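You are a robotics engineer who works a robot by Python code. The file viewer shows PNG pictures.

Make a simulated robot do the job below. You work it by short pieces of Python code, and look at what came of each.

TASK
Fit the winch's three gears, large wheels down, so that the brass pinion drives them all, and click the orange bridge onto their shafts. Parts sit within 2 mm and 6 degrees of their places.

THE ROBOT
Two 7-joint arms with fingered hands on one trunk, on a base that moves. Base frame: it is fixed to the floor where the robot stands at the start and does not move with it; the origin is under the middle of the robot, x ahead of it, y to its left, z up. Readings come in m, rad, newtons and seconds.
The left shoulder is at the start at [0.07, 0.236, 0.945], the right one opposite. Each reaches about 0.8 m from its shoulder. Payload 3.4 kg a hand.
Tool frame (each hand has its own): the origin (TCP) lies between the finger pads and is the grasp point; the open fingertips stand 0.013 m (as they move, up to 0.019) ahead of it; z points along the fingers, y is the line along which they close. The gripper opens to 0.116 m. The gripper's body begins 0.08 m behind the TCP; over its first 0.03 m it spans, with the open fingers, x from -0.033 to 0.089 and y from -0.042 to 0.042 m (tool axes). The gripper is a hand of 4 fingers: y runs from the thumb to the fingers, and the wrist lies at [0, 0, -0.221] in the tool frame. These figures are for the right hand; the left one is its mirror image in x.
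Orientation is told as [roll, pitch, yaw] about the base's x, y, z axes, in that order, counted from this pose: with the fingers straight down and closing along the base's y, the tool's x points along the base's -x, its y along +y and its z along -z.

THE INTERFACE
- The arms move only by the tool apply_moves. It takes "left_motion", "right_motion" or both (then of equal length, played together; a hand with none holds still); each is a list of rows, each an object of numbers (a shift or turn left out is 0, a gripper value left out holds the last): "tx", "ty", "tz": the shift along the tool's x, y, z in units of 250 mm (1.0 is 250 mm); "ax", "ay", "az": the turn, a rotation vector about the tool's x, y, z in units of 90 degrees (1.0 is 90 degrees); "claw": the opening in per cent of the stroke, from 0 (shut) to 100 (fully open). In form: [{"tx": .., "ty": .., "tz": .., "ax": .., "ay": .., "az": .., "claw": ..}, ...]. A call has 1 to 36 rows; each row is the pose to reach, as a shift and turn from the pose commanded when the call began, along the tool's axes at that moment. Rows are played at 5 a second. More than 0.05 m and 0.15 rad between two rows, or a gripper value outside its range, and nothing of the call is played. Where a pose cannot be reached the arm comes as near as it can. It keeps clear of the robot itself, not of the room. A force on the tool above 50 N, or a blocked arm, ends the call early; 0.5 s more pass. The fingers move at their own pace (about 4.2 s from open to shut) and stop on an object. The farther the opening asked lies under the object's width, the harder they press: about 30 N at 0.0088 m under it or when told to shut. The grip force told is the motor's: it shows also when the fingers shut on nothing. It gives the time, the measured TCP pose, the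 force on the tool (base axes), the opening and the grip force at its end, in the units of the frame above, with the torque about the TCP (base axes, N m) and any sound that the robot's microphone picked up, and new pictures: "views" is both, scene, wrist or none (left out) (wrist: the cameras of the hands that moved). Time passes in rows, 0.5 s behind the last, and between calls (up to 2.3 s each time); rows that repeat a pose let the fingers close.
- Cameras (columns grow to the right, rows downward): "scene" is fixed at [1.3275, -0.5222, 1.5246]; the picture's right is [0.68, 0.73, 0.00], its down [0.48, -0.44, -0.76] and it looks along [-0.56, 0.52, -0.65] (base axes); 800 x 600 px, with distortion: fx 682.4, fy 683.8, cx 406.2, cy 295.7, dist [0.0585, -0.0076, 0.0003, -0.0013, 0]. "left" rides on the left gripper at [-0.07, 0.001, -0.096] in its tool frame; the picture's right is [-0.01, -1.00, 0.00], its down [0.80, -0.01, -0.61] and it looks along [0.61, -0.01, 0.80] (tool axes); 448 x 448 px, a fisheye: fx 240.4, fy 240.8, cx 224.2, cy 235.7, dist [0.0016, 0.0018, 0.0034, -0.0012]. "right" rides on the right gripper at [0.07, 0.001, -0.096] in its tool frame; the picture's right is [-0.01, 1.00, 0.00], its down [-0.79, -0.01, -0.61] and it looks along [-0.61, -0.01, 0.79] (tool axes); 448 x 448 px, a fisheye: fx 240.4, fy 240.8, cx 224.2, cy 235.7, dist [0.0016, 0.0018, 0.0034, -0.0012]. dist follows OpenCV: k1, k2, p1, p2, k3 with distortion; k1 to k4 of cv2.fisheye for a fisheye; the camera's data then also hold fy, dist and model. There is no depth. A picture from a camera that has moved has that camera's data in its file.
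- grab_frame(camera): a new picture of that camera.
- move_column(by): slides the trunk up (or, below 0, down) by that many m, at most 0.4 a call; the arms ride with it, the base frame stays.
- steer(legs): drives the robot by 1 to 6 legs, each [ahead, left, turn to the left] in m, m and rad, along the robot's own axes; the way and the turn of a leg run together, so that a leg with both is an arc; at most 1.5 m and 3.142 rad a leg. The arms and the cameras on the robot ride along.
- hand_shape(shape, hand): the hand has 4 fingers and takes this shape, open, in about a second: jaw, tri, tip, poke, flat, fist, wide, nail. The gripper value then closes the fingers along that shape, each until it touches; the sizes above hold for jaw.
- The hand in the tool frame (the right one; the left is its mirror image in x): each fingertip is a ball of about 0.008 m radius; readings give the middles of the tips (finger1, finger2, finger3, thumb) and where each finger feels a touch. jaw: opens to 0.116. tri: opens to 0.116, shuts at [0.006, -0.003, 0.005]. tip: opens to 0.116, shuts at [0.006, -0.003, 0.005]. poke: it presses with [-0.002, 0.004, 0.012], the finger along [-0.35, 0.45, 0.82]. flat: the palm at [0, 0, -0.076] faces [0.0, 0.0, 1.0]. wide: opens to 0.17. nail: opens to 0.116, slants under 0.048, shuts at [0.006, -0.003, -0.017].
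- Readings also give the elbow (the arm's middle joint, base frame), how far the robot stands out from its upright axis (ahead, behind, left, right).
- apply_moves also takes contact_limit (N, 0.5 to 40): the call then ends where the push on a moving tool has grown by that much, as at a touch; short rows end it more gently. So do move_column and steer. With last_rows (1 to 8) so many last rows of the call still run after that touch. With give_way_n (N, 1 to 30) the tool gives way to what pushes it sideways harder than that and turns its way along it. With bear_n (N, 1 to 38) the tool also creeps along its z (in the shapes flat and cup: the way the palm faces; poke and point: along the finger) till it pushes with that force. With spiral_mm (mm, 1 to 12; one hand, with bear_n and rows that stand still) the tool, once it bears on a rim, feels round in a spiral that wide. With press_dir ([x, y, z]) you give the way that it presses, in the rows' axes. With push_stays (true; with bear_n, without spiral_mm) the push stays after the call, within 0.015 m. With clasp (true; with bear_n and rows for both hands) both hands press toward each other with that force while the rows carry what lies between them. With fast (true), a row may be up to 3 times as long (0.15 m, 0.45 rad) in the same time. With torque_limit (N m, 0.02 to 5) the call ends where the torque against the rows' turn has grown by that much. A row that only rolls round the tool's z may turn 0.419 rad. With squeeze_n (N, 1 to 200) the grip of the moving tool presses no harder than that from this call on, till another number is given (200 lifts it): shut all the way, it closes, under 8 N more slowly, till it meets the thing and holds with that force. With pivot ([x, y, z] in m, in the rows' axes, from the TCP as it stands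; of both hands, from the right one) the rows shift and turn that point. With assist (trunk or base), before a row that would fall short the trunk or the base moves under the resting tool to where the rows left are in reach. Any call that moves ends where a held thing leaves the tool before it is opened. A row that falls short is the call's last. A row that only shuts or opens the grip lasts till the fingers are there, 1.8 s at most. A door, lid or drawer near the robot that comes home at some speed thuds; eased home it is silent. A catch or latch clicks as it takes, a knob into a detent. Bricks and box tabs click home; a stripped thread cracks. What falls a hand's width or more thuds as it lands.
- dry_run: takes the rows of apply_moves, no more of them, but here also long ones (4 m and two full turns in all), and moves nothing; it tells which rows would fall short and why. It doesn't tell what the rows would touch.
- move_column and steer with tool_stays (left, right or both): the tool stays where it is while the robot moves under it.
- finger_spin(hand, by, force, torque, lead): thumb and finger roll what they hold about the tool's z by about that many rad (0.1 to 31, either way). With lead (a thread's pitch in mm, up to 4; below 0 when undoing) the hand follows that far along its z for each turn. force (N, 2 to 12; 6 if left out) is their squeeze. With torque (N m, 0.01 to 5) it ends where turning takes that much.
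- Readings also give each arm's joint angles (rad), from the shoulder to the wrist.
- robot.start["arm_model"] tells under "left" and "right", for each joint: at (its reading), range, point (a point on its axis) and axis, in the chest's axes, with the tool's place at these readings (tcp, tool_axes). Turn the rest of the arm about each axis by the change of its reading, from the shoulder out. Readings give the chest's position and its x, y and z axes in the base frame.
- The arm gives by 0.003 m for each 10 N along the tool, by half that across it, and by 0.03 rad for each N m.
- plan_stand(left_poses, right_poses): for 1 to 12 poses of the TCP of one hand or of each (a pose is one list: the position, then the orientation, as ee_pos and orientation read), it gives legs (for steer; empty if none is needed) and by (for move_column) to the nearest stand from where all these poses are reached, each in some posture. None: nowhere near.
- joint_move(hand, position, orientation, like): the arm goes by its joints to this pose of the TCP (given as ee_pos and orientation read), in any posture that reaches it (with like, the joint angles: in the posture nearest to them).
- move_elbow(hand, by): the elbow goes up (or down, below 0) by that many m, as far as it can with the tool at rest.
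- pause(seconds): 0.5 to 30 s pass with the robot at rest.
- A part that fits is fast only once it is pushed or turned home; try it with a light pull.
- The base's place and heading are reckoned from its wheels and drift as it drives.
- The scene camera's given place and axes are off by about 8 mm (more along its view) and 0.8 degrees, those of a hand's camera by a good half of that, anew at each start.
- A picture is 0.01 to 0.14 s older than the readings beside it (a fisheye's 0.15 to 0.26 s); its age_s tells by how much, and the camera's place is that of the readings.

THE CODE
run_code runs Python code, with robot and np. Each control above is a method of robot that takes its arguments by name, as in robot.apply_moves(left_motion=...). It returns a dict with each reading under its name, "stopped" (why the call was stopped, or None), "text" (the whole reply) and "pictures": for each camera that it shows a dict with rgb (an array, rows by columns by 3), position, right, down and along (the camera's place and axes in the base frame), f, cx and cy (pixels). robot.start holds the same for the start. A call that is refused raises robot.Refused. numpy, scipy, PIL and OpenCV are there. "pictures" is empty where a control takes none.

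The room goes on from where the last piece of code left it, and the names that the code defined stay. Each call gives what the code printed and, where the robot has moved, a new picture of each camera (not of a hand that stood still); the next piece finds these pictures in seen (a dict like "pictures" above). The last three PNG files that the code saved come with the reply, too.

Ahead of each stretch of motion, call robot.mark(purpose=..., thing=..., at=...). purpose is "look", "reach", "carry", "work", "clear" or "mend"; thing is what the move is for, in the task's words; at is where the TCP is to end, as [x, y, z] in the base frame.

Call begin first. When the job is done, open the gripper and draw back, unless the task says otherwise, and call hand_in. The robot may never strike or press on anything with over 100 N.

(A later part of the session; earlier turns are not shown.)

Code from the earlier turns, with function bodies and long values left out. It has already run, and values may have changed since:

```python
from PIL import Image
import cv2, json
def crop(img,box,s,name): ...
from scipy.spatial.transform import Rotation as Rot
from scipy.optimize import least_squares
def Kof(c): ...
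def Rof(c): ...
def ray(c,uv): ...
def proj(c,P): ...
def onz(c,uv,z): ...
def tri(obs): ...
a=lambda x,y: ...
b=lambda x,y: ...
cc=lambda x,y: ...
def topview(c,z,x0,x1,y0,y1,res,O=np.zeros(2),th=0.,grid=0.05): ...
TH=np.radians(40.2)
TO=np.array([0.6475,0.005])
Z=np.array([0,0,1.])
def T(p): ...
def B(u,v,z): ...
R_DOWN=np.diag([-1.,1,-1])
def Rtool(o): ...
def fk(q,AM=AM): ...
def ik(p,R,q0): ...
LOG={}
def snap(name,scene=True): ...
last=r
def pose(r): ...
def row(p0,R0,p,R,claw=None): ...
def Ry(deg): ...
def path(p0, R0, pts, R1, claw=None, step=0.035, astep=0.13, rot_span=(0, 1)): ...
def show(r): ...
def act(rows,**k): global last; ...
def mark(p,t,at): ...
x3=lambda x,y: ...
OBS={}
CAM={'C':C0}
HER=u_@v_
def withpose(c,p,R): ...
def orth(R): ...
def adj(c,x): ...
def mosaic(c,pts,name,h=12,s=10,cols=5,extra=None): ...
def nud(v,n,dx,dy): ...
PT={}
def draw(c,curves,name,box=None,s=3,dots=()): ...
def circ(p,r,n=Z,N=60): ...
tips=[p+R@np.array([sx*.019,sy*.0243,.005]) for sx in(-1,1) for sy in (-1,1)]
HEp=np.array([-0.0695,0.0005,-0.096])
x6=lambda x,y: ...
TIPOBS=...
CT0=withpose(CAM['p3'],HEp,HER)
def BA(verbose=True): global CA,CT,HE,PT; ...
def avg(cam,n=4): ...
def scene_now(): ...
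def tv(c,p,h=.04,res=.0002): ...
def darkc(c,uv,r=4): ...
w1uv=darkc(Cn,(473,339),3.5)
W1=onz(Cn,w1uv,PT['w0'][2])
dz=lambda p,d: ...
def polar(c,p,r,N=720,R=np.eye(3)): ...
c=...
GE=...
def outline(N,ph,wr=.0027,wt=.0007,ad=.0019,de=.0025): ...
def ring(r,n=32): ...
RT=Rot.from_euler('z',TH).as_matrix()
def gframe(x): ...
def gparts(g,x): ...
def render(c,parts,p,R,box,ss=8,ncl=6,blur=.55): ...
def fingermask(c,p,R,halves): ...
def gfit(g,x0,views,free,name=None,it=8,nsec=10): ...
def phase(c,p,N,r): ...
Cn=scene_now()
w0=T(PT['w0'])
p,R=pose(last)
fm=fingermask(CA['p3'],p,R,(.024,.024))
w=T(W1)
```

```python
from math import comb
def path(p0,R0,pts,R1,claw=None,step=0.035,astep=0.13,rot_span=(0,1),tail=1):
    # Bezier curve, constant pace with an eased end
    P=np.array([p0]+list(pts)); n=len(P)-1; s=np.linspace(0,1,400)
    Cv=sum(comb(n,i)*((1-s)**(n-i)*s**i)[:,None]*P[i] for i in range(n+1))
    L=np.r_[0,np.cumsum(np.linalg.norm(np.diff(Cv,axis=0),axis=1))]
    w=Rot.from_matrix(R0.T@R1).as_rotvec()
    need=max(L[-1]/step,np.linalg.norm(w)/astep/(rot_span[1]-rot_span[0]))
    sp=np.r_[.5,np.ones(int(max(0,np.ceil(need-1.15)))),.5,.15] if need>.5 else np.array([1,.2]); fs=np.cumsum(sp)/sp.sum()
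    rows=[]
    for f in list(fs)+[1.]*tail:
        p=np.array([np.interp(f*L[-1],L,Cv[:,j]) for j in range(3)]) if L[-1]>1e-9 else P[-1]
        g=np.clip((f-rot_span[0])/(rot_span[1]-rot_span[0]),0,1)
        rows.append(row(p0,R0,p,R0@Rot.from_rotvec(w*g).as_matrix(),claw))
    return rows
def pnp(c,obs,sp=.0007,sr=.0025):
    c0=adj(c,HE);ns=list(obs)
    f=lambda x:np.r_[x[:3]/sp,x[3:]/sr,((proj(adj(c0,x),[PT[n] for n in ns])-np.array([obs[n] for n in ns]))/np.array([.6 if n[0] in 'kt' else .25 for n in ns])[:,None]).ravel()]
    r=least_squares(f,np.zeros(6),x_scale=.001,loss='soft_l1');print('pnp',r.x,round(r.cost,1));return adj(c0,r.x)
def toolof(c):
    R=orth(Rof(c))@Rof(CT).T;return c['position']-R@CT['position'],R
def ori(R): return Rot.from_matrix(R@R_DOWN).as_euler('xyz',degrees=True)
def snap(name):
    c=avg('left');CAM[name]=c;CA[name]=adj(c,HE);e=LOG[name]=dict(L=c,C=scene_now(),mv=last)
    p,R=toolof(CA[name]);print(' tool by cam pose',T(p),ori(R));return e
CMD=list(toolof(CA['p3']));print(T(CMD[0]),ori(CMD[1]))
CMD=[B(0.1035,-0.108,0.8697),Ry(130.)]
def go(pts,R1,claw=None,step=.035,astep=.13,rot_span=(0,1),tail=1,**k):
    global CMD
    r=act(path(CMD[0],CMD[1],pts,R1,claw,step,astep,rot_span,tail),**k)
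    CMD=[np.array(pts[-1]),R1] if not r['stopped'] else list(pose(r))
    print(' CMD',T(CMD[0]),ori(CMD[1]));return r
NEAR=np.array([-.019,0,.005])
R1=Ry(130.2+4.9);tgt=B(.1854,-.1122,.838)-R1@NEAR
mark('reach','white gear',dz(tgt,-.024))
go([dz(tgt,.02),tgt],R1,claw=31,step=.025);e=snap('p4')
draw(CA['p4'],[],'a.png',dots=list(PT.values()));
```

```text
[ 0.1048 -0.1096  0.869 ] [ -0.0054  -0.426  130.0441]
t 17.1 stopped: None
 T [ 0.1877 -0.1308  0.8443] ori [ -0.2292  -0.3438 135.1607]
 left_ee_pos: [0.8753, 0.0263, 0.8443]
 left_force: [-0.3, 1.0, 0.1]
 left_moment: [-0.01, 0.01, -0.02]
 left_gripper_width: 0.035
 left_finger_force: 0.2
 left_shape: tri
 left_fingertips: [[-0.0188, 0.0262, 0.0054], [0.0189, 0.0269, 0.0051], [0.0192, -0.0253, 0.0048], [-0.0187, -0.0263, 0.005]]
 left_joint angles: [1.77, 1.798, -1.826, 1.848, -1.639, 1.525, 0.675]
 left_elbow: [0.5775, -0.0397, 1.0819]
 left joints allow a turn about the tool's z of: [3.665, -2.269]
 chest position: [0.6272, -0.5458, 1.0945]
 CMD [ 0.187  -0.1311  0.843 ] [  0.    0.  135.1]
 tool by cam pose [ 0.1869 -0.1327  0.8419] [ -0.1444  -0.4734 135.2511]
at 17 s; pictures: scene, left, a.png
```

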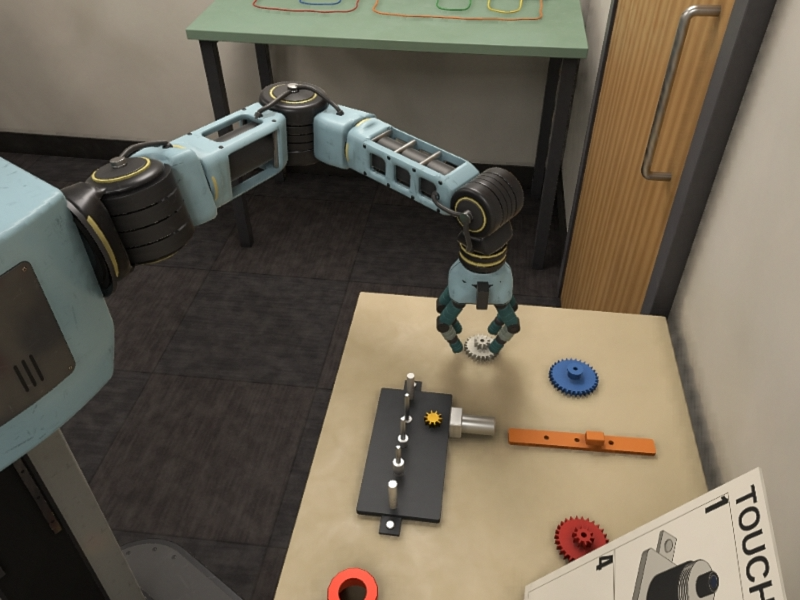

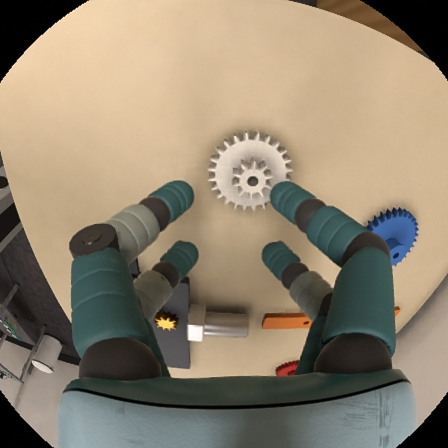

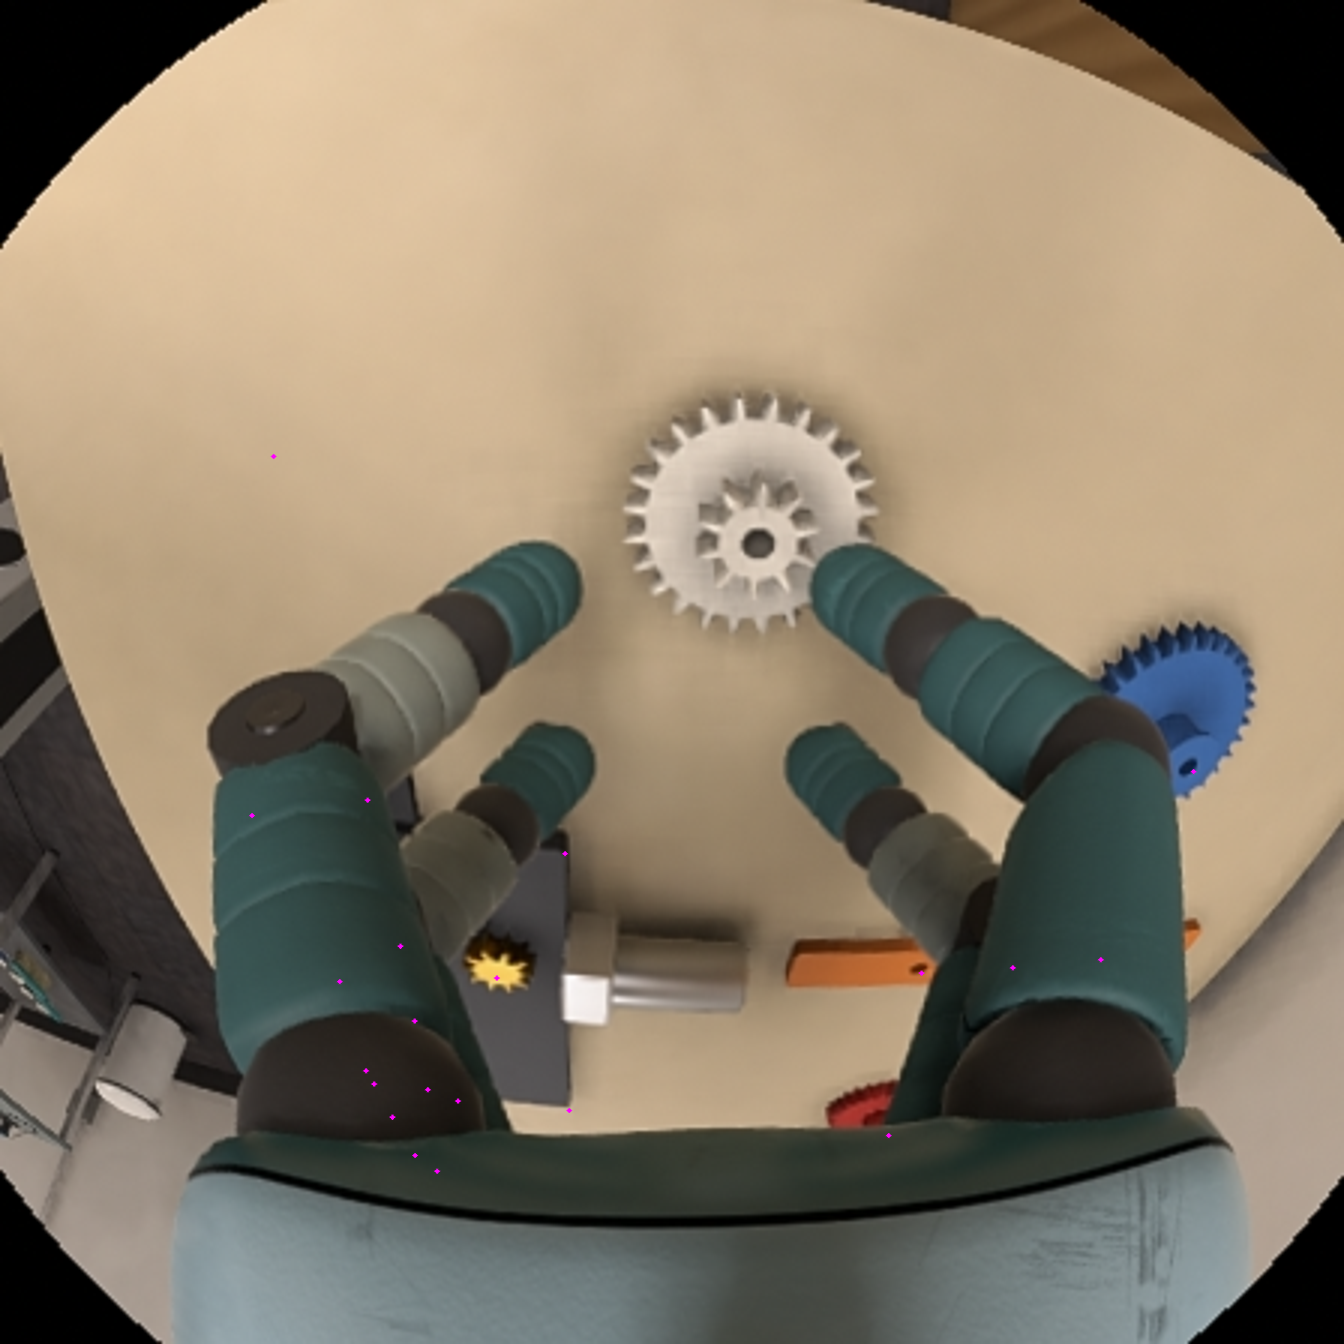

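```python
Cn=LOG['p4']['C']
OBS['p4']=dict(pin=x3(498,972),k2=x3(569,848),k3=x3(570,1105),h1=darkc(CAM['p4'],x3(919,968),3.5),blue=darkc(CAM['p4'],x3(1188,766),4),w1=darkc(CAM['p4'],x3(758,543),8))
OBS['C']['w1']=darkc(Cn,(482,340),3.5)
mosaic(CAM['p4'],OBS['p4'],'b.png')
BA()
Cn=scene_now();p,R=toolof(CA['p4']);print(T(p),ori(R));fm=fingermask(CA['p4'],p,R,(.026,.026));W1=PT['w1'];w=T(W1)
x0=[w[0],w[1],w[2]-.011,0,0,phase(CA['p4'],dz(W1,-.011),24,.023),phase(CA['p4'],W1,10,.0095),.019]
xw=gfit('white',x0,[(CA['p4'],fm)],[0,1,2,5,6,7],'a.png')
xp=gfit('pin',list(T(PT['pin']))+[0,0,-.02,0,.008],[(CA['p2'],None),(CA['p1'],None),(CA['C'],None)],[0,1,2,5],'c.png')
```

```text
cost 21.068861888997347 HE [-0.0034 -0.001  -0.0018  0.0106 -0.0036 -0.0001] sd [0.0004 0.0004 0.0013 0.0025 0.0029 0.0033] cam in tool [-0.0713  0.0039 -0.0968]
C [-0.0052  0.0024  0.0114 -0.0036  0.0019  0.006 ] {'k1': 0.8}
p1 [ 0.0005 -0.0003  0.0003  0.0004  0.0023  0.0018] {'t3': 0.5}
p2 [-0.0006  0.0001 -0.0004 -0.0003 -0.0009  0.0026] {'k1': 0.8, 'k2': 0.5, 'k4': 0.6}
p3 [-0.0003 -0.0003  0.0013  0.0023 -0.0015 -0.0029] {'k3': 0.5}
p0 [-0.0001 -0.0001 -0.0001  0.0006 -0.0002 -0.0011] {'red': 0.5, 'postA': 1.1, 'postB': 0.9, 'scB': 0.6}
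p4 [ 0.0003  0.0004 -0.0015 -0.0014 -0.0002  0.0001] {'k2': 0.8}
blue [ 0.3278 -0.1581  0.8191]
c1 [ 0.1048 -0.2636  0.8088]
c2 [ 0.1045 -0.3017  0.8165]
c3 [ 0.1037 -0.3446  0.8262]
h1 [ 0.2856 -0.2701  0.804 ]
h2 [ 0.324  -0.2693  0.804 ]
h3 [ 0.3665 -0.2683  0.804 ]
k1 [ 0.0642 -0.212   0.8051]
k2 [ 0.1611 -0.2127  0.8051]
k3 [ 0.1589 -0.4022  0.8051]
k4 [ 0.0615 -0.4015  0.8051]
pin [ 0.139  -0.2642  0.816 ]
postA [ 0.1053 -0.2242  0.8483]
postB [ 0.1032 -0.3902  0.8482]
red [ 0.3189 -0.4086  0.8161]
scA [ 0.1054 -0.1998  0.8046]
scB [ 0.1024 -0.4129  0.8021]
t1 [ 0.1048 -0.2636  0.8557]
t2 [ 0.1045 -0.3017  0.8558]
t3 [ 0.1038 -0.3446  0.8557]
tc [-0.0022 -0.0031  0.7954]
w0 [ 0.1039 -0.1006  0.8161]
w1 [ 0.1977 -0.1141  0.8159]
[ 0.1871 -0.1322  0.8435] [ -0.1394  -0.3953 135.2366]
white uvz [ 0.1975 -0.1137  0.8063] tilt [0. 0.] ph [ -1.2 -14.5] H 0.0183 rms 14.5 it 7
pin uvz [ 0.1391 -0.2643  0.8161] tilt [0. 0.] ph [-0.9  0. ] H 0.008 rms 9.9 it 4
at 17 s; pictures: b.png, a.png, c.png
```

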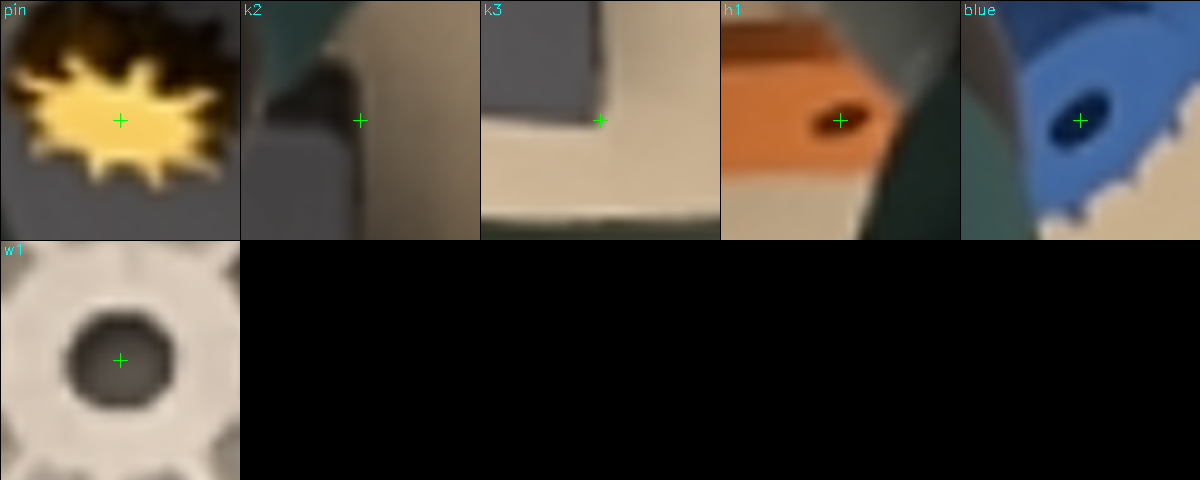

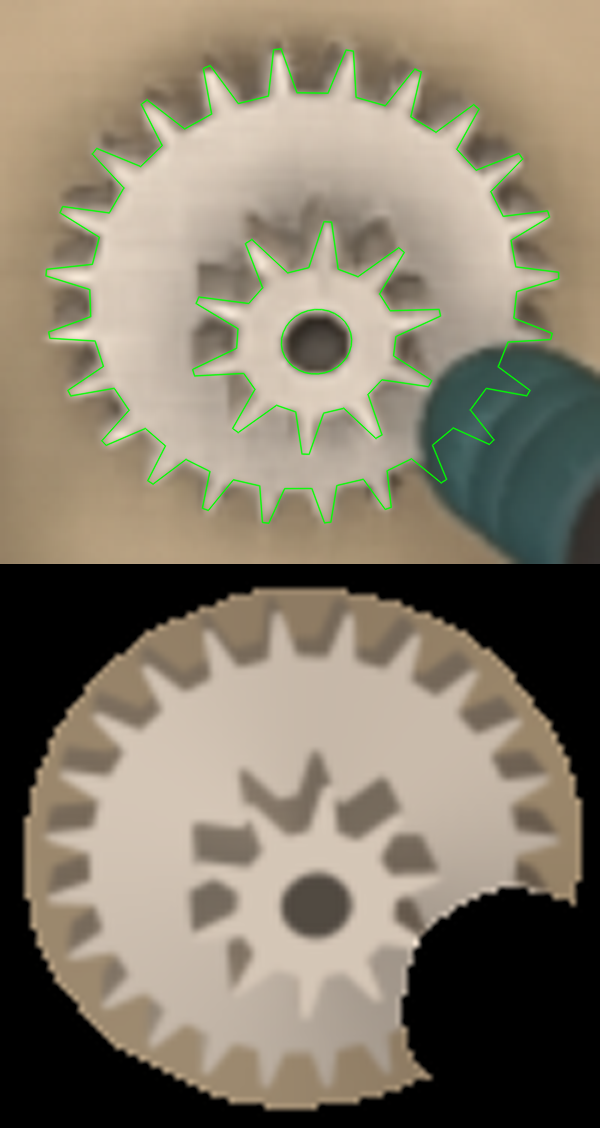

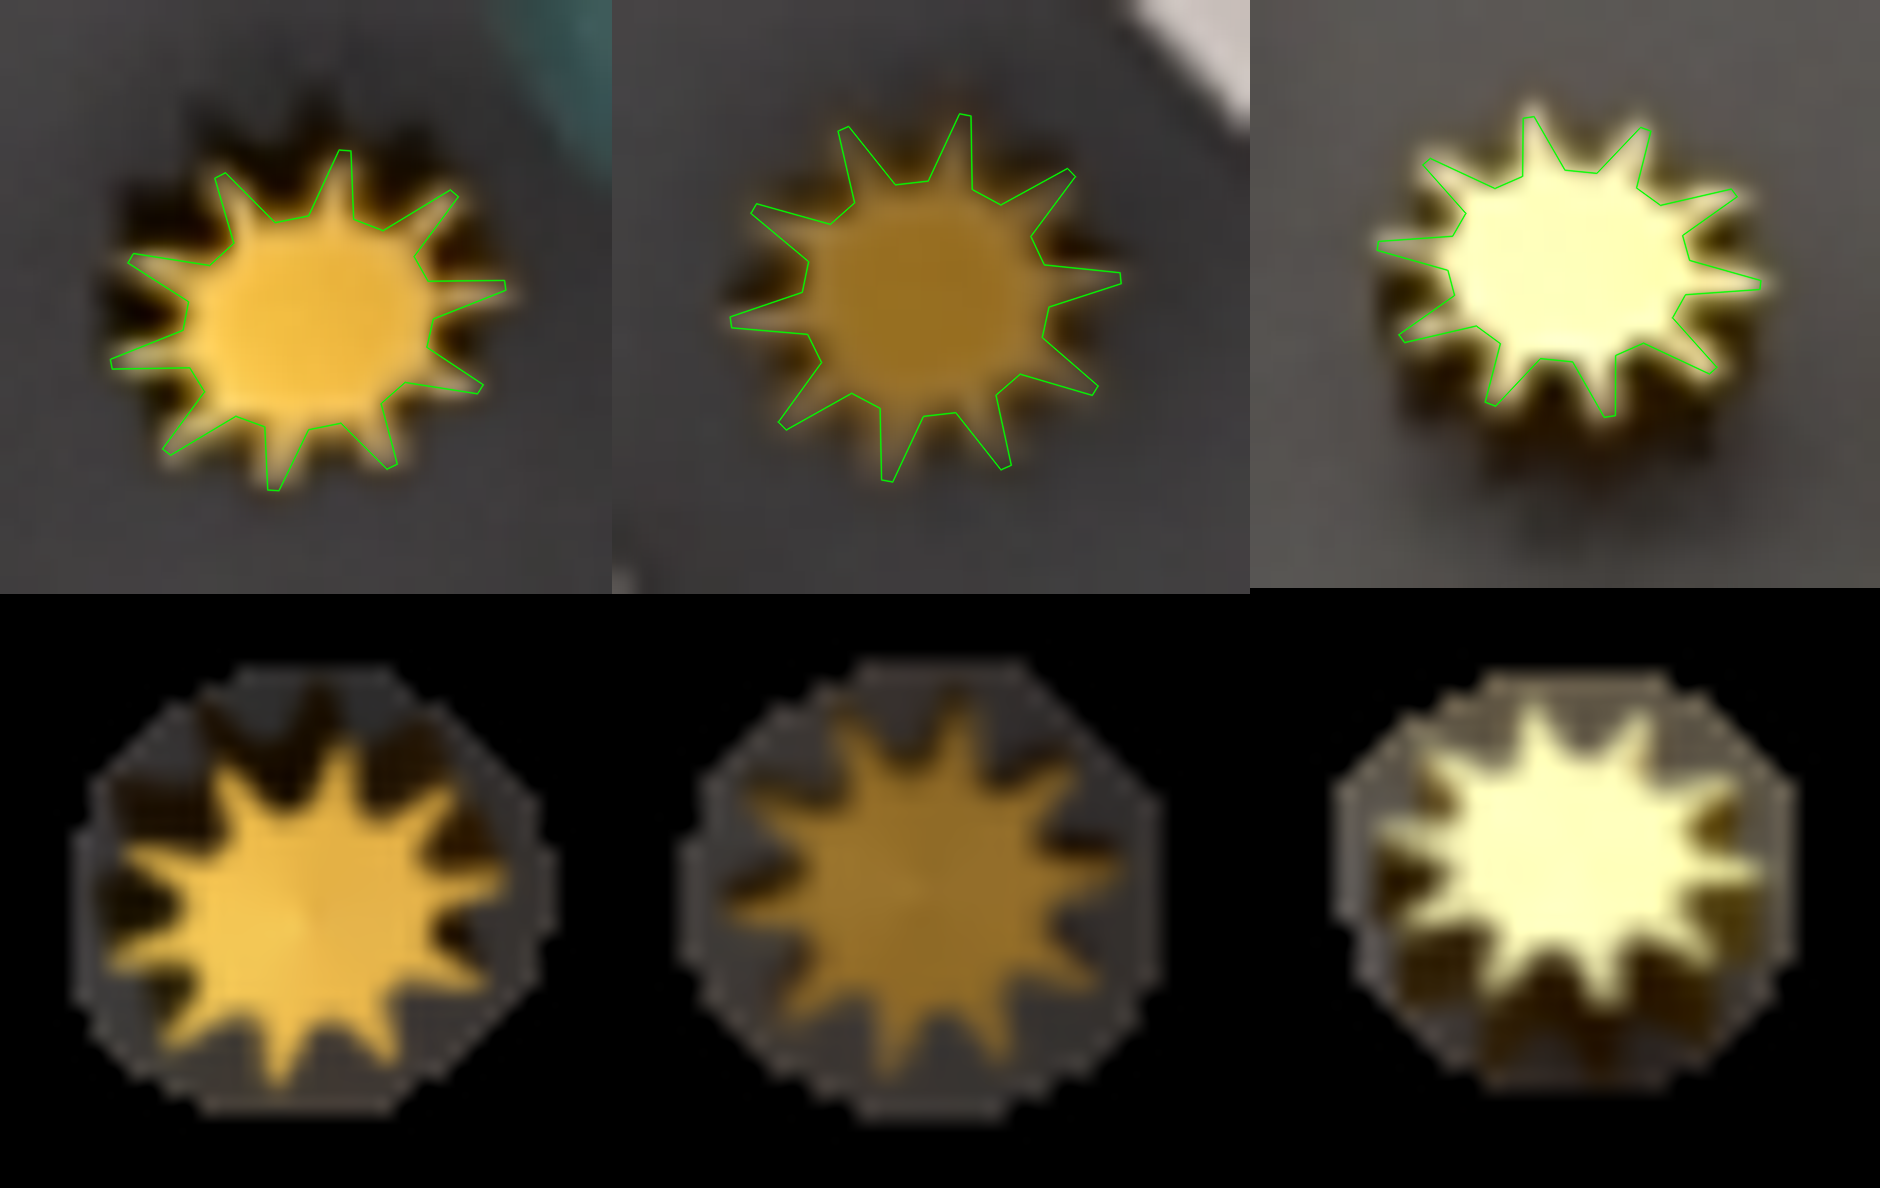

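```python
nud('p4','pin',-.5,.15);nud('p4','k2',0,.6);nud('p4','k3',-.2,.4);BA(False)
p,R=toolof(CA['p4']);CMD=[p,R];print(T(p),ori(R),T(PT['w1']))
R1=Ry(130.2+3.5);g=PT['w1'].copy();g[2]=.8175;tgt=g-R1@NEAR
go([dz(tgt,.018),tgt],R1,claw=27,step=.012,tail=0)
go([dz(tgt,-.007)],R1,step=.0009,contact_limit=2.,tail=1)
e=snap('p5');draw(CA['p5'],[],'a.png',(130,100,340,310),5);
```

```text
cost 20.593800066338176 HE [-0.0034 -0.001  -0.0017  0.0102 -0.0037 -0.0003] sd [0.0004 0.0004 0.0013 0.0025 0.0029 0.0033] cam in tool [-0.0713  0.0039 -0.0967]
[ 0.1872 -0.1325  0.8431] [ -0.158   -0.4    135.2483] [ 0.1977 -0.1142  0.816 ]
t 18.5 stopped: None
 T [ 0.2003 -0.1323  0.8241] ori [  0.0573   0.2865 133.7283]
 left_ee_pos: [0.8859, 0.0332, 0.8241]
 left_force: [-0.3, 0.5, -0.1]
 left_moment: [-0.04, -0.03, 0.0]
 left_gripper_width: 0.03
 left_finger_force: 0.0
 left_shape: tri
 left_fingertips: [[-0.0192, 0.0246, 0.0054], [0.0193, 0.0245, 0.0051], [0.0195, -0.0239, 0.0034], [-0.0188, -0.0233, 0.0052]]
 left_joint angles: [1.737, 1.745, -1.864, 1.773, -1.621, 1.447, 0.627]
 left_elbow: [0.5906, -0.0365, 1.0859]
 left joints allow a turn about the tool's z of: [3.491, -2.269]
 chest position: [0.6273, -0.5457, 1.0945]
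 CMD [ 0.1989 -0.1332  0.8225] [  0.    0.  133.7]
t 20.0 stopped: stopped in row 5 (left hand): the force on the tool changed by as much as was asked; the commanded pose now lies on the row's line, as far along as the tool got
 T [ 0.2015 -0.134   0.8225] ori [  0.1719   0.2292 133.7283]
 left_ee_pos: [0.8879, 0.0327, 0.8225]
 left_force: [1.1, 0.5, 0.3]
 left_moment: [-0.02, 0.03, 0.01]
 left_gripper_width: 0.0301
 left_finger_force: 0.1
 left_shape: tri
 left_fingertips: [[-0.0192, 0.0246, 0.0054], [0.0193, 0.0245, 0.0051], [0.0195, -0.0239, 0.0034], [-0.0193, -0.0242, 0.0049]]
 left_touch: [[-0.0199, 0.0262, 0.014], -, -, -]
 left_joint angles: [1.731, 1.747, -1.862, 1.777, -1.623, 1.445, 0.63]
 left_elbow: [0.5906, -0.0365, 1.0859]
 left joints allow a turn about the tool's z of: [3.491, -2.269]
 chest position: [0.6278, -0.546, 1.0952]
 stopped in row 5 (left hand): the force on the tool changed by as much as was asked; the commanded pose now lies on the row's line, as far along as the tool got
 CMD [ 0.2015 -0.134   0.8225] [  0.1719   0.2292 133.7283]
 tool by cam pose [ 0.2    -0.1351  0.8226] [  0.3278   0.191  133.6886]
at 20 s; pictures: scene, left, a.png
```

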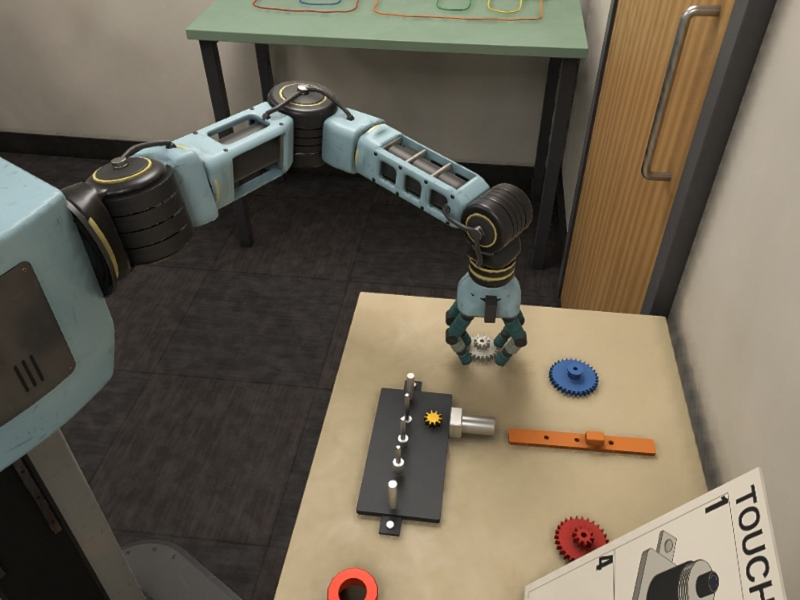

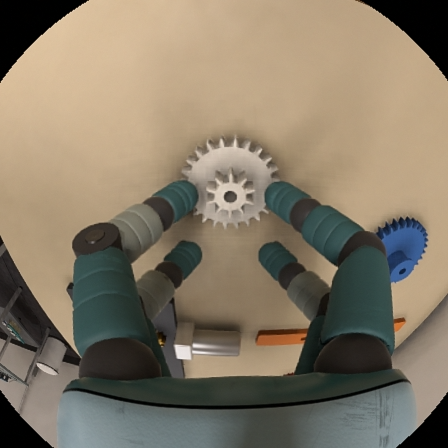

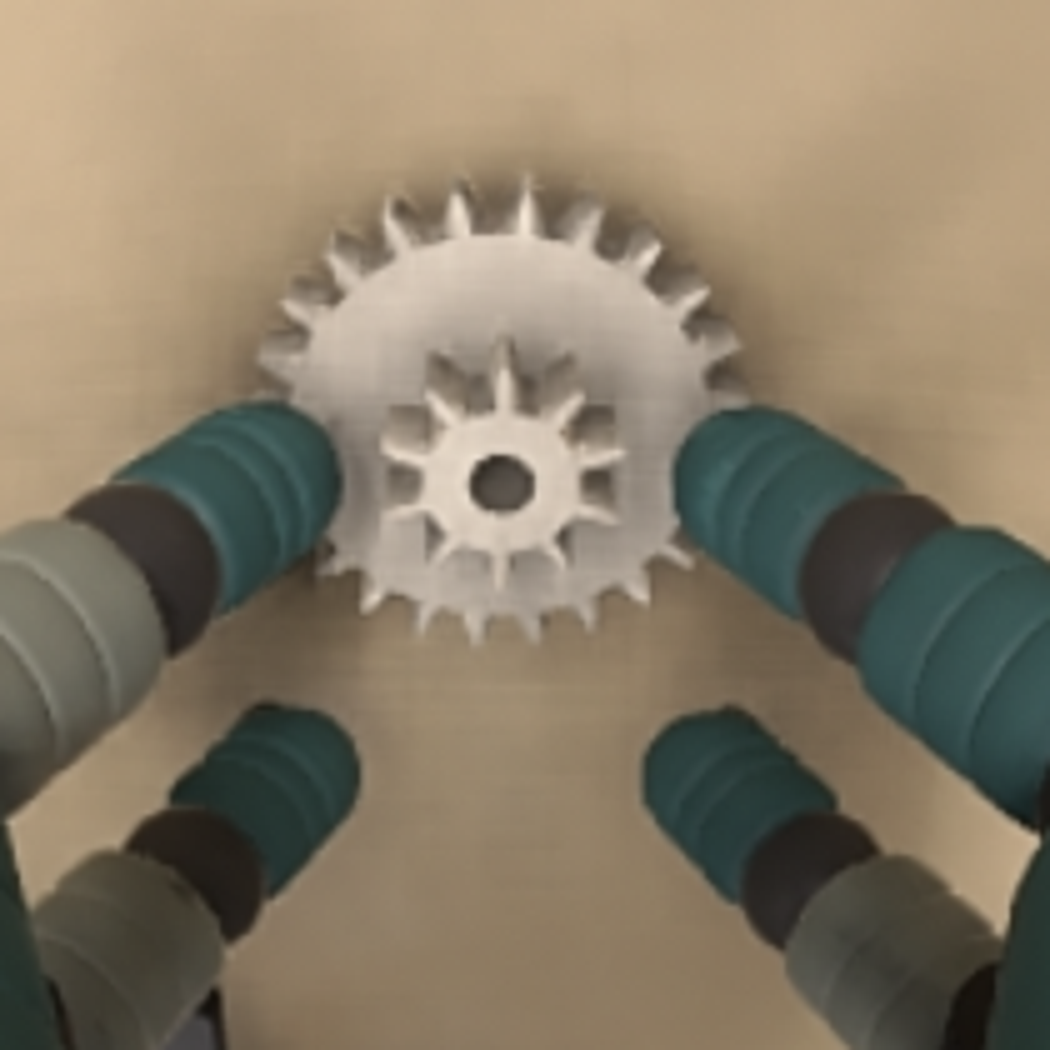

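```python
c=CA['p5'];p,R=toolof(c);fm=fingermask(c,p,R,(.024,.024))
x=gfit('white',xw,[(c,fm)],[0,1,2,5,6,7],it=14);print('in tool',R.T@(gframe(x)[0]-p))
CMD=[B(.1997,-.1338,.8218),Ry(133.7)]
act([dict(claw=15.,ty=.0004/.25,tx=.0003/.25)]*3)
e=snap('p6');draw(CA['p6'],[],'a.png',(130,100,340,310),5);
```

```text
white uvz [ 0.1977 -0.1162  0.8083] tilt [0. 0.] ph [ -1.3 -14.9] H 0.0091 rms 24.2 it 13
in tool [-0.0191  0.0011  0.0142]
t 21.7 stopped: None
 T [ 0.1986 -0.1334  0.8216] ori [  0.0573   0.2292 133.7283]
 left_ee_pos: [0.8853, 0.0313, 0.8216]
 left_force: [-0.4, 0.4, -0.2]
 left_mean force: [0.35, -0.1, 0.35]
 left_moment: [-0.02, -0.01, 0.02]
 left_gripper_width: 0.0175
 left_finger_force: 3.2
 left_shape: tri
 left_fingertips: [[-0.0194, 0.0167, 0.0039], [0.0195, 0.0066, 0.0014], [0.0192, -0.0094, 0.0008], [-0.0187, -0.0157, 0.0044]]
 left_touch: [[-0.0192, 0.0123, 0.0051], -, -, [-0.0192, -0.0117, 0.0046]]
 left_joint angles: [1.731, 1.749, -1.862, 1.78, -1.623, 1.442, 0.63]
 left_elbow: [0.5899, -0.0354, 1.0846]
 left joints allow a turn about the tool's z of: [3.491, -2.269]
 chest position: [0.6276, -0.5461, 1.0953]
 tool by cam pose [ 0.2001 -0.1323  0.8201] [  0.1025   0.1134 133.6119]
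at 22 s; pictures: scene, left, a.png
```

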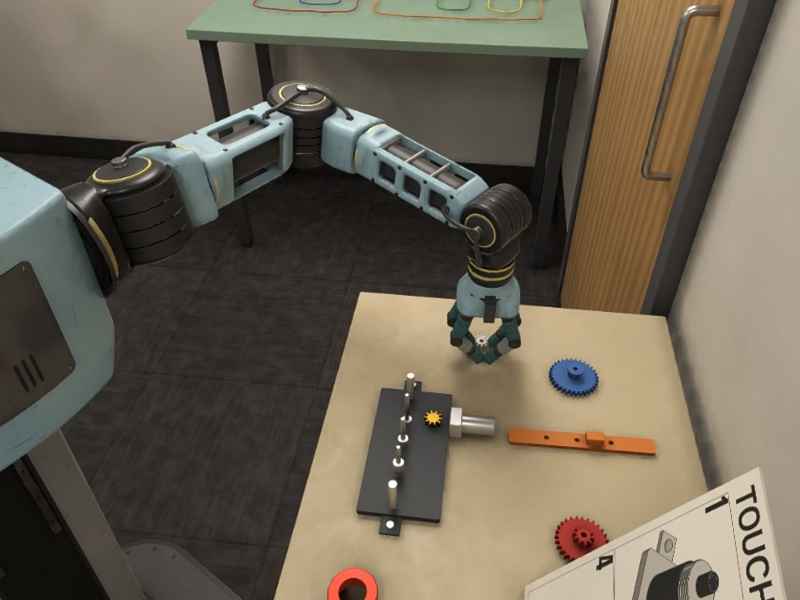

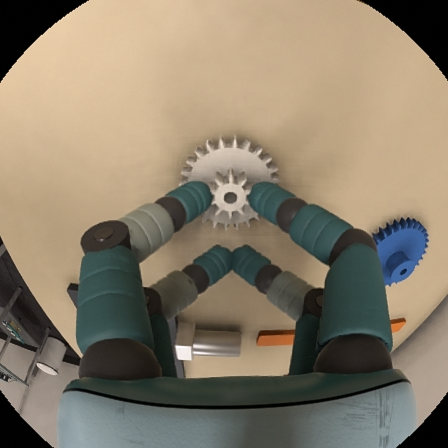

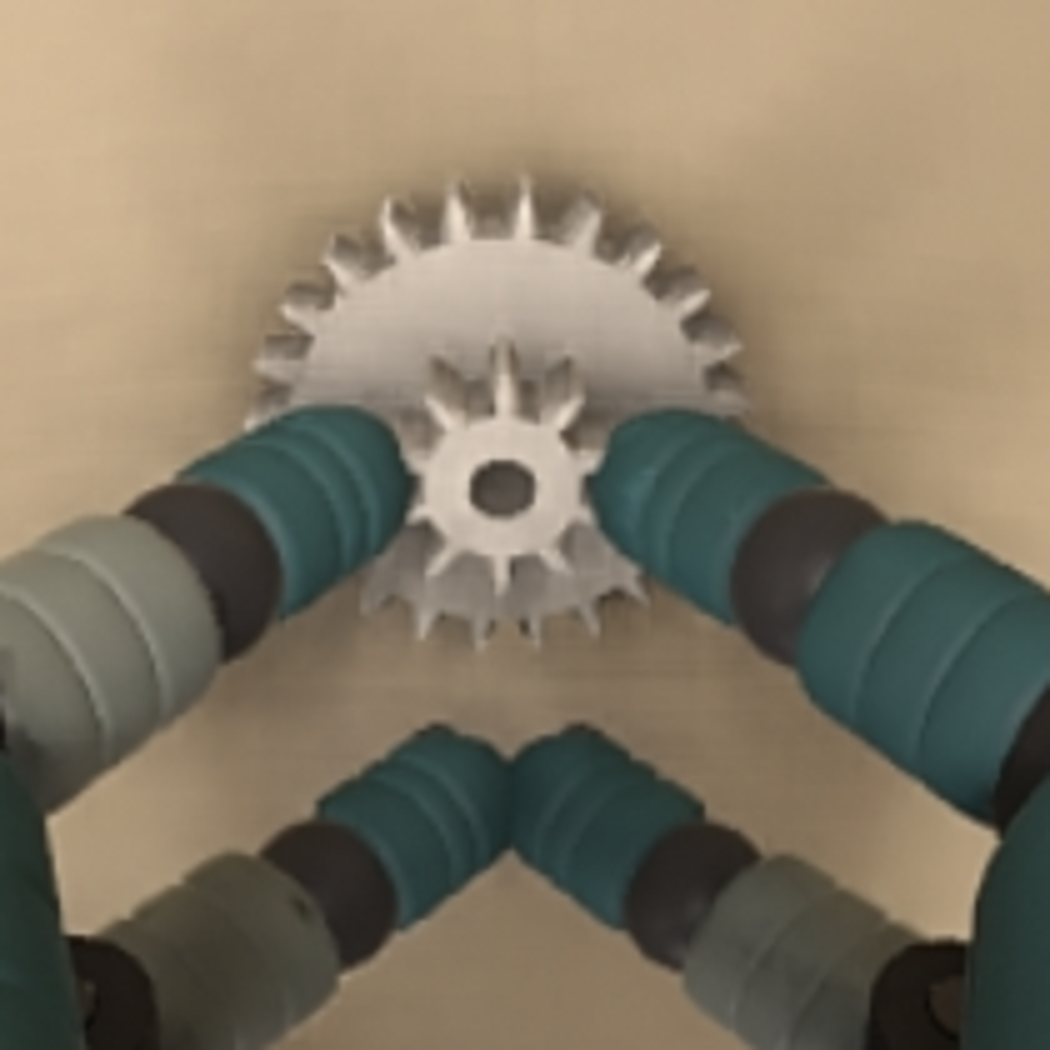

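```python
def intool(name,g,uv0,ph=None,H=None,hw=(.016,.008),zt=.0045,free=[0,1,2,5,6],pic='a.png',tilt=(0,0)):
    # fit in a frame where the tool stands upright at yaw 130.2 (u=-y, v=-x of the tool)
    Rv=Ry(130.2);pv=B(0,0,0);c=withpose(CAM[name],pv+Rv@CT['position'],Rv@Rof(CT));H=H or GE[g]['H']
    uv=darkc(c,uv0,9);h=onz(c,uv,-zt);w=T(h);N=GE[g]['N']
    fm=fingermask(c,pv,Rv,hw)
    if ph is None: ph=np.degrees([phase(c,dz(h,.008-H),N,N*.001-.0008),phase(c,h,10,.0095)])
    x=gfit(g,[w[0],w[1],w[2]-H+.008,*np.radians(tilt),*np.radians(ph),H],[(c,fm)],free,pic,it=14)
    p,R=gframe(x);print('  hole px',uv,'wheel top in tool',Rv.T@(p-pv),'bottom',Rv.T@(p-.008*R[:,2]-pv),'top',Rv.T@(p+(x[7]-.008)*R[:,2]-pv))
    return x,Rv.T@(p-pv),Rv.T@R
GE['white']['H']=GE['red']['H']=.018;GE['blue']['H']=.021
intool('p5','white',(230,196),ph=(-4.7,18),hw=(.024,.024),free=[0,1,2,5,6,7],pic='b.png')
intool('p5','white',(230,196),ph=(-4.7,18),hw=(.024,.024),free=[0,1,2,3,4,5,6],pic=None)
intool('p6','white',(230,197),ph=(-4.7,18),free=[0,1,2,3,4,5,6]);
```

```text
white uvz [-0.0011  0.0191 -0.0143] tilt [0. 0.] ph [-4.8 17.9] H 0.0184 rms 15.4 it 3
  hole px [229.853  196.3649] wheel top in tool [-0.0191  0.0011  0.0143] bottom [-0.0191  0.0011  0.0223] top [-0.0191  0.0011  0.004 ]
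white uvz [-0.001   0.0192 -0.014 ] tilt [ 0.3 -0.3] ph [-4.7 18. ] H 0.018 rms 15.4 it 13
  hole px [229.853  196.3649] wheel top in tool [-0.0192  0.001   0.014 ] bottom [-0.0193  0.001   0.022 ] top [-0.0191  0.0011  0.004 ]
white uvz [-0.0011  0.0194 -0.0135] tilt [2.3 0.1] ph [-4.4 18.2] H 0.018 rms 15.0 it 13
  hole px [230.0136 197.3299] wheel top in tool [-0.0194  0.0011  0.0135] bottom [-0.0197  0.0011  0.0215] top [-0.019   0.0011  0.0035]
at 22 s; pictures: b.png, a.png
```

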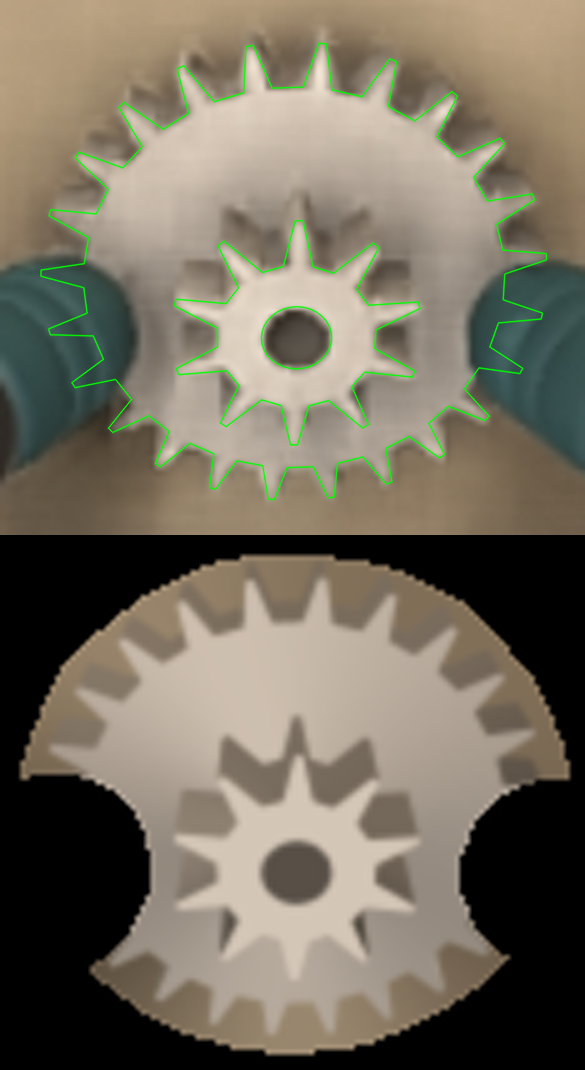

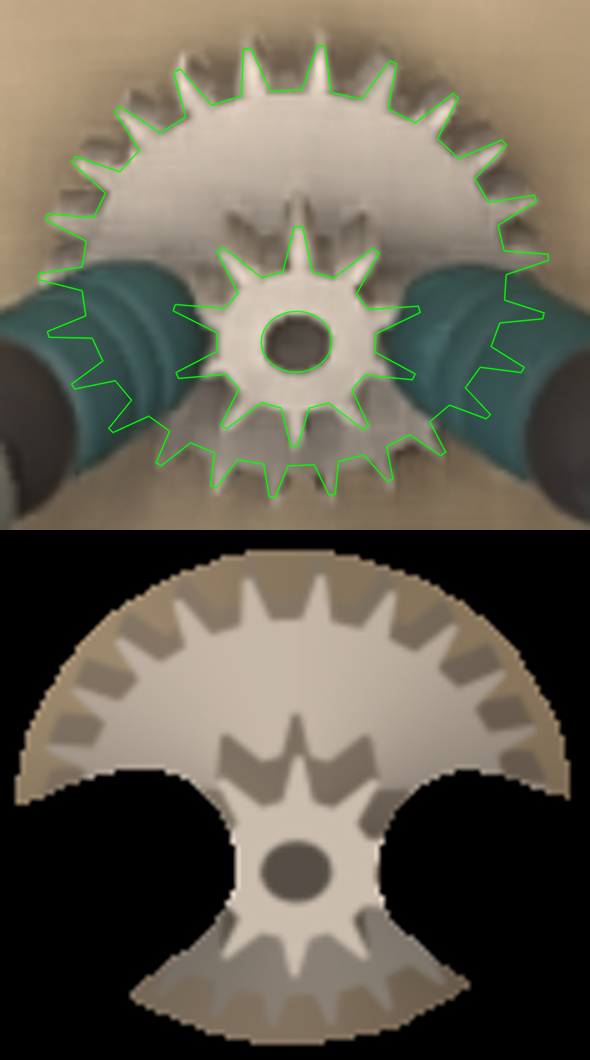

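```python
CMD=[B(.1993,-.1335,.8215),Ry(133.7)]
S1=PT['t1'].copy()
R1=Ry(130.2-62.5);mark('carry','white gear',np.r_[S1[:2],.8165]-R1@np.array([-.019,.001,.0135]))
act([dict(claw=12.3),dict(claw=12.3)]+[dict(tz=-d/.25) for d in (.003,.009,.018,.027,.033,.035,.035)]);CMD[0]=dz(CMD[0],.035)
e=snap('p7');intool('p7','white',(230,197),ph=(-4.5,18),free=[0,1,2,3,4,5,6],tilt=(2,0));
```

```text
t 24.1 stopped: None
 T [ 0.2    -0.1336  0.8575] ori [  0.0573   0.2865 133.7283]
 left_ee_pos: [0.8865, 0.0321, 0.8575]
 left_force: [0.2, -0.3, -1.0]
 left_moment: [0.05, 0.03, -0.01]
 left_gripper_width: 0.0146
 left_finger_force: 2.8
 left_shape: tri
 left_fingertips: [[-0.0186, 0.0173, 0.0049], [0.0187, 0.0078, 0.0018], [0.0195, -0.0094, 0.0011], [-0.0197, -0.0159, 0.0051]]
 left_touch: [[-0.0191, 0.0119, 0.0061], -, -, [-0.0193, -0.0107, 0.0057]]
 left_joint angles: [1.756, 1.758, -1.775, 1.792, -1.606, 1.553, 0.63]
 left_elbow: [0.5891, -0.0362, 1.0871]
 left joints allow a turn about the tool's z of: [3.491, -2.269]
 chest position: [0.6277, -0.5459, 1.0953]
 tool by cam pose [ 0.2007 -0.1347  0.8556] [  0.1705   0.2461 133.6378]
white uvz [-0.001   0.0193 -0.0149] tilt [ 1.9 -0.5] ph [-3.8 18.3] H 0.018 rms 14.3 it 13
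  hole px [229.8307 196.0774] wheel top in tool [-0.0193  0.001   0.0149] bottom [-0.0195  0.001   0.0229] top [-0.0189  0.0011  0.0049]
at 24 s; pictures: scene, left, a.png
```

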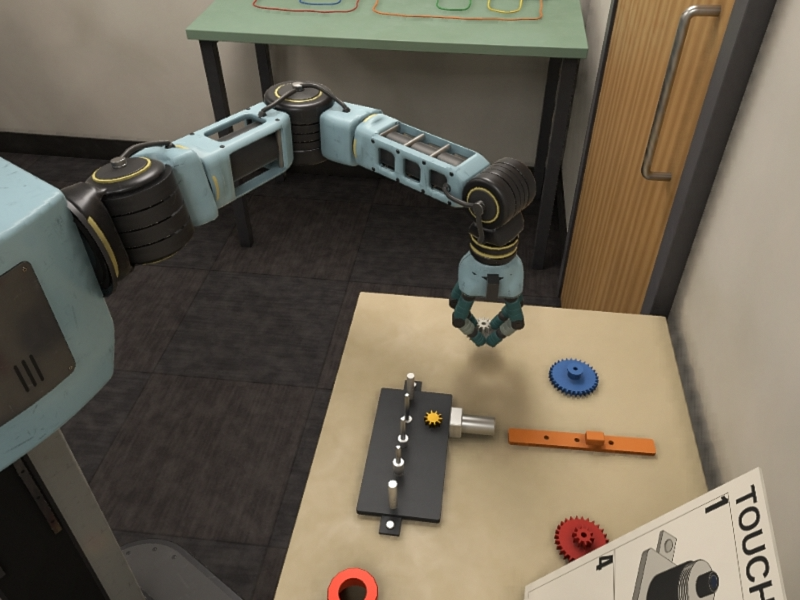

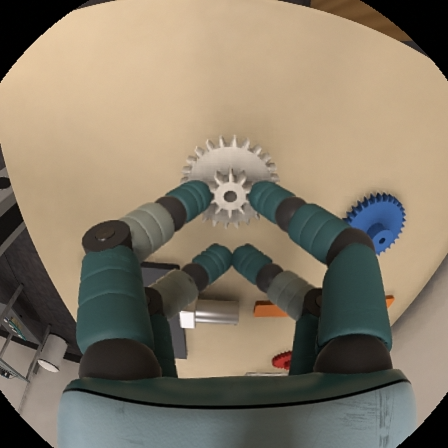

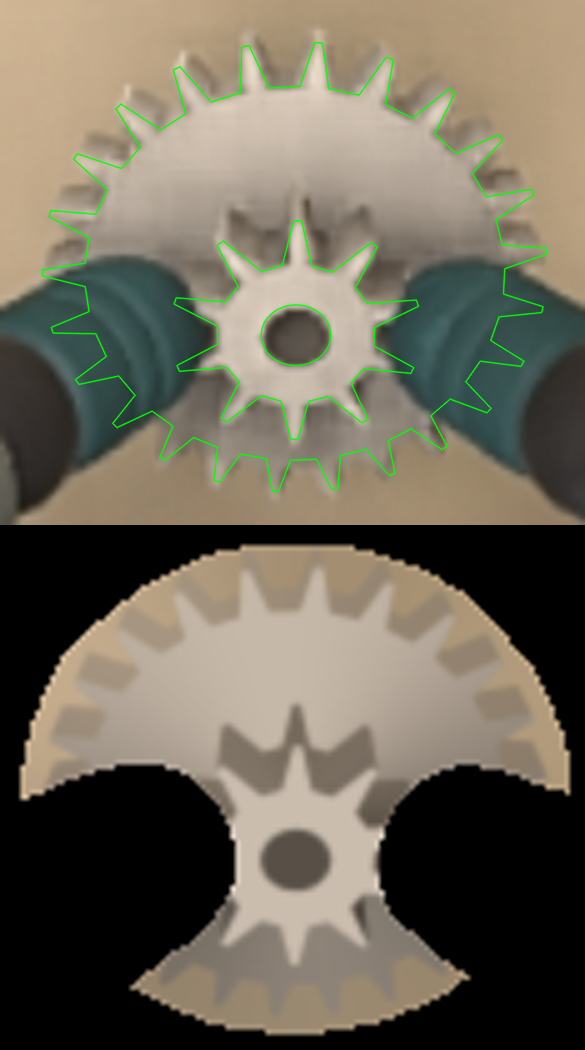

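```python
def level(yaw,axis_tool):
    # tool rotation with that yaw which brings the held part's axis upright
    R=Ry(yaw);a_=R@axis_tool;a_/=np.linalg.norm(a_);w=np.cross(a_,Z);return Rot.from_rotvec(w).as_matrix()@R
ax=np.array([np.sin(np.radians(1.6)),0,-1.]);bot=np.array([-.0195,.001,.0229])
R1=level(130.2-63.5,ax);tgt=np.r_[S1[:2],.866]-R1@bot
go([dz(CMD[0],.05),dz(tgt,.025),tgt],R1,step=.025,astep=.12)
e=snap('p8');xg,pg,Rg=intool('p8','white',(230,196),ph=(-4,18),free=[0,1,2,3,4,5,6],tilt=(2,0),pic='b.png')
draw(CA['p8'],[],'a.png',dots=list(PT.values()));
```

```text
t 27.4 stopped: None
 T [ 0.0885 -0.2717  0.8909] ori [-0.4584  1.7762 66.7496]
 left_ee_pos: [0.8905, -0.1454, 0.8909]
 left_force: [0.1, -0.2, -0.5]
 left_moment: [0.02, 0.01, 0.01]
 left_gripper_width: 0.0155
 left_finger_force: 5.7
 left_shape: tri
 left_fingertips: [[-0.0186, 0.0173, 0.0049], [0.0184, 0.0064, 0.0013], [0.0186, -0.0081, 0.0012], [-0.0193, -0.0157, 0.0042]]
 left_touch: [[-0.0194, 0.0114, 0.0059], -, -, [-0.0193, -0.0105, 0.0046]]
 left_joint angles: [1.709, 1.691, -1.637, 2.313, -1.506, 1.625, 0.047]
 left_elbow: [0.6065, -0.0341, 1.0928]
 left joints allow a turn about the tool's z of: [2.967, -2.793]
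 chest position: [0.6279, -0.5463, 1.0953]
 CMD [ 0.0883 -0.2728  0.8894] [-0.      1.5992 66.7   ]
 tool by cam pose [ 0.0887 -0.2722  0.8904] [-0.4498  1.7594 66.6337]
white uvz [-0.001   0.0193 -0.0141] tilt [ 0.7 -1.9] ph [-4.3 18.5] H 0.018 rms 23.6 it 13
  hole px [229.3078 197.2396] wheel top in tool [-0.0193  0.001   0.0141] bottom [-0.0194  0.0007  0.0221] top [-0.0192  0.0013  0.0042]
at 27 s; pictures: scene, left, b.png, a.png
```

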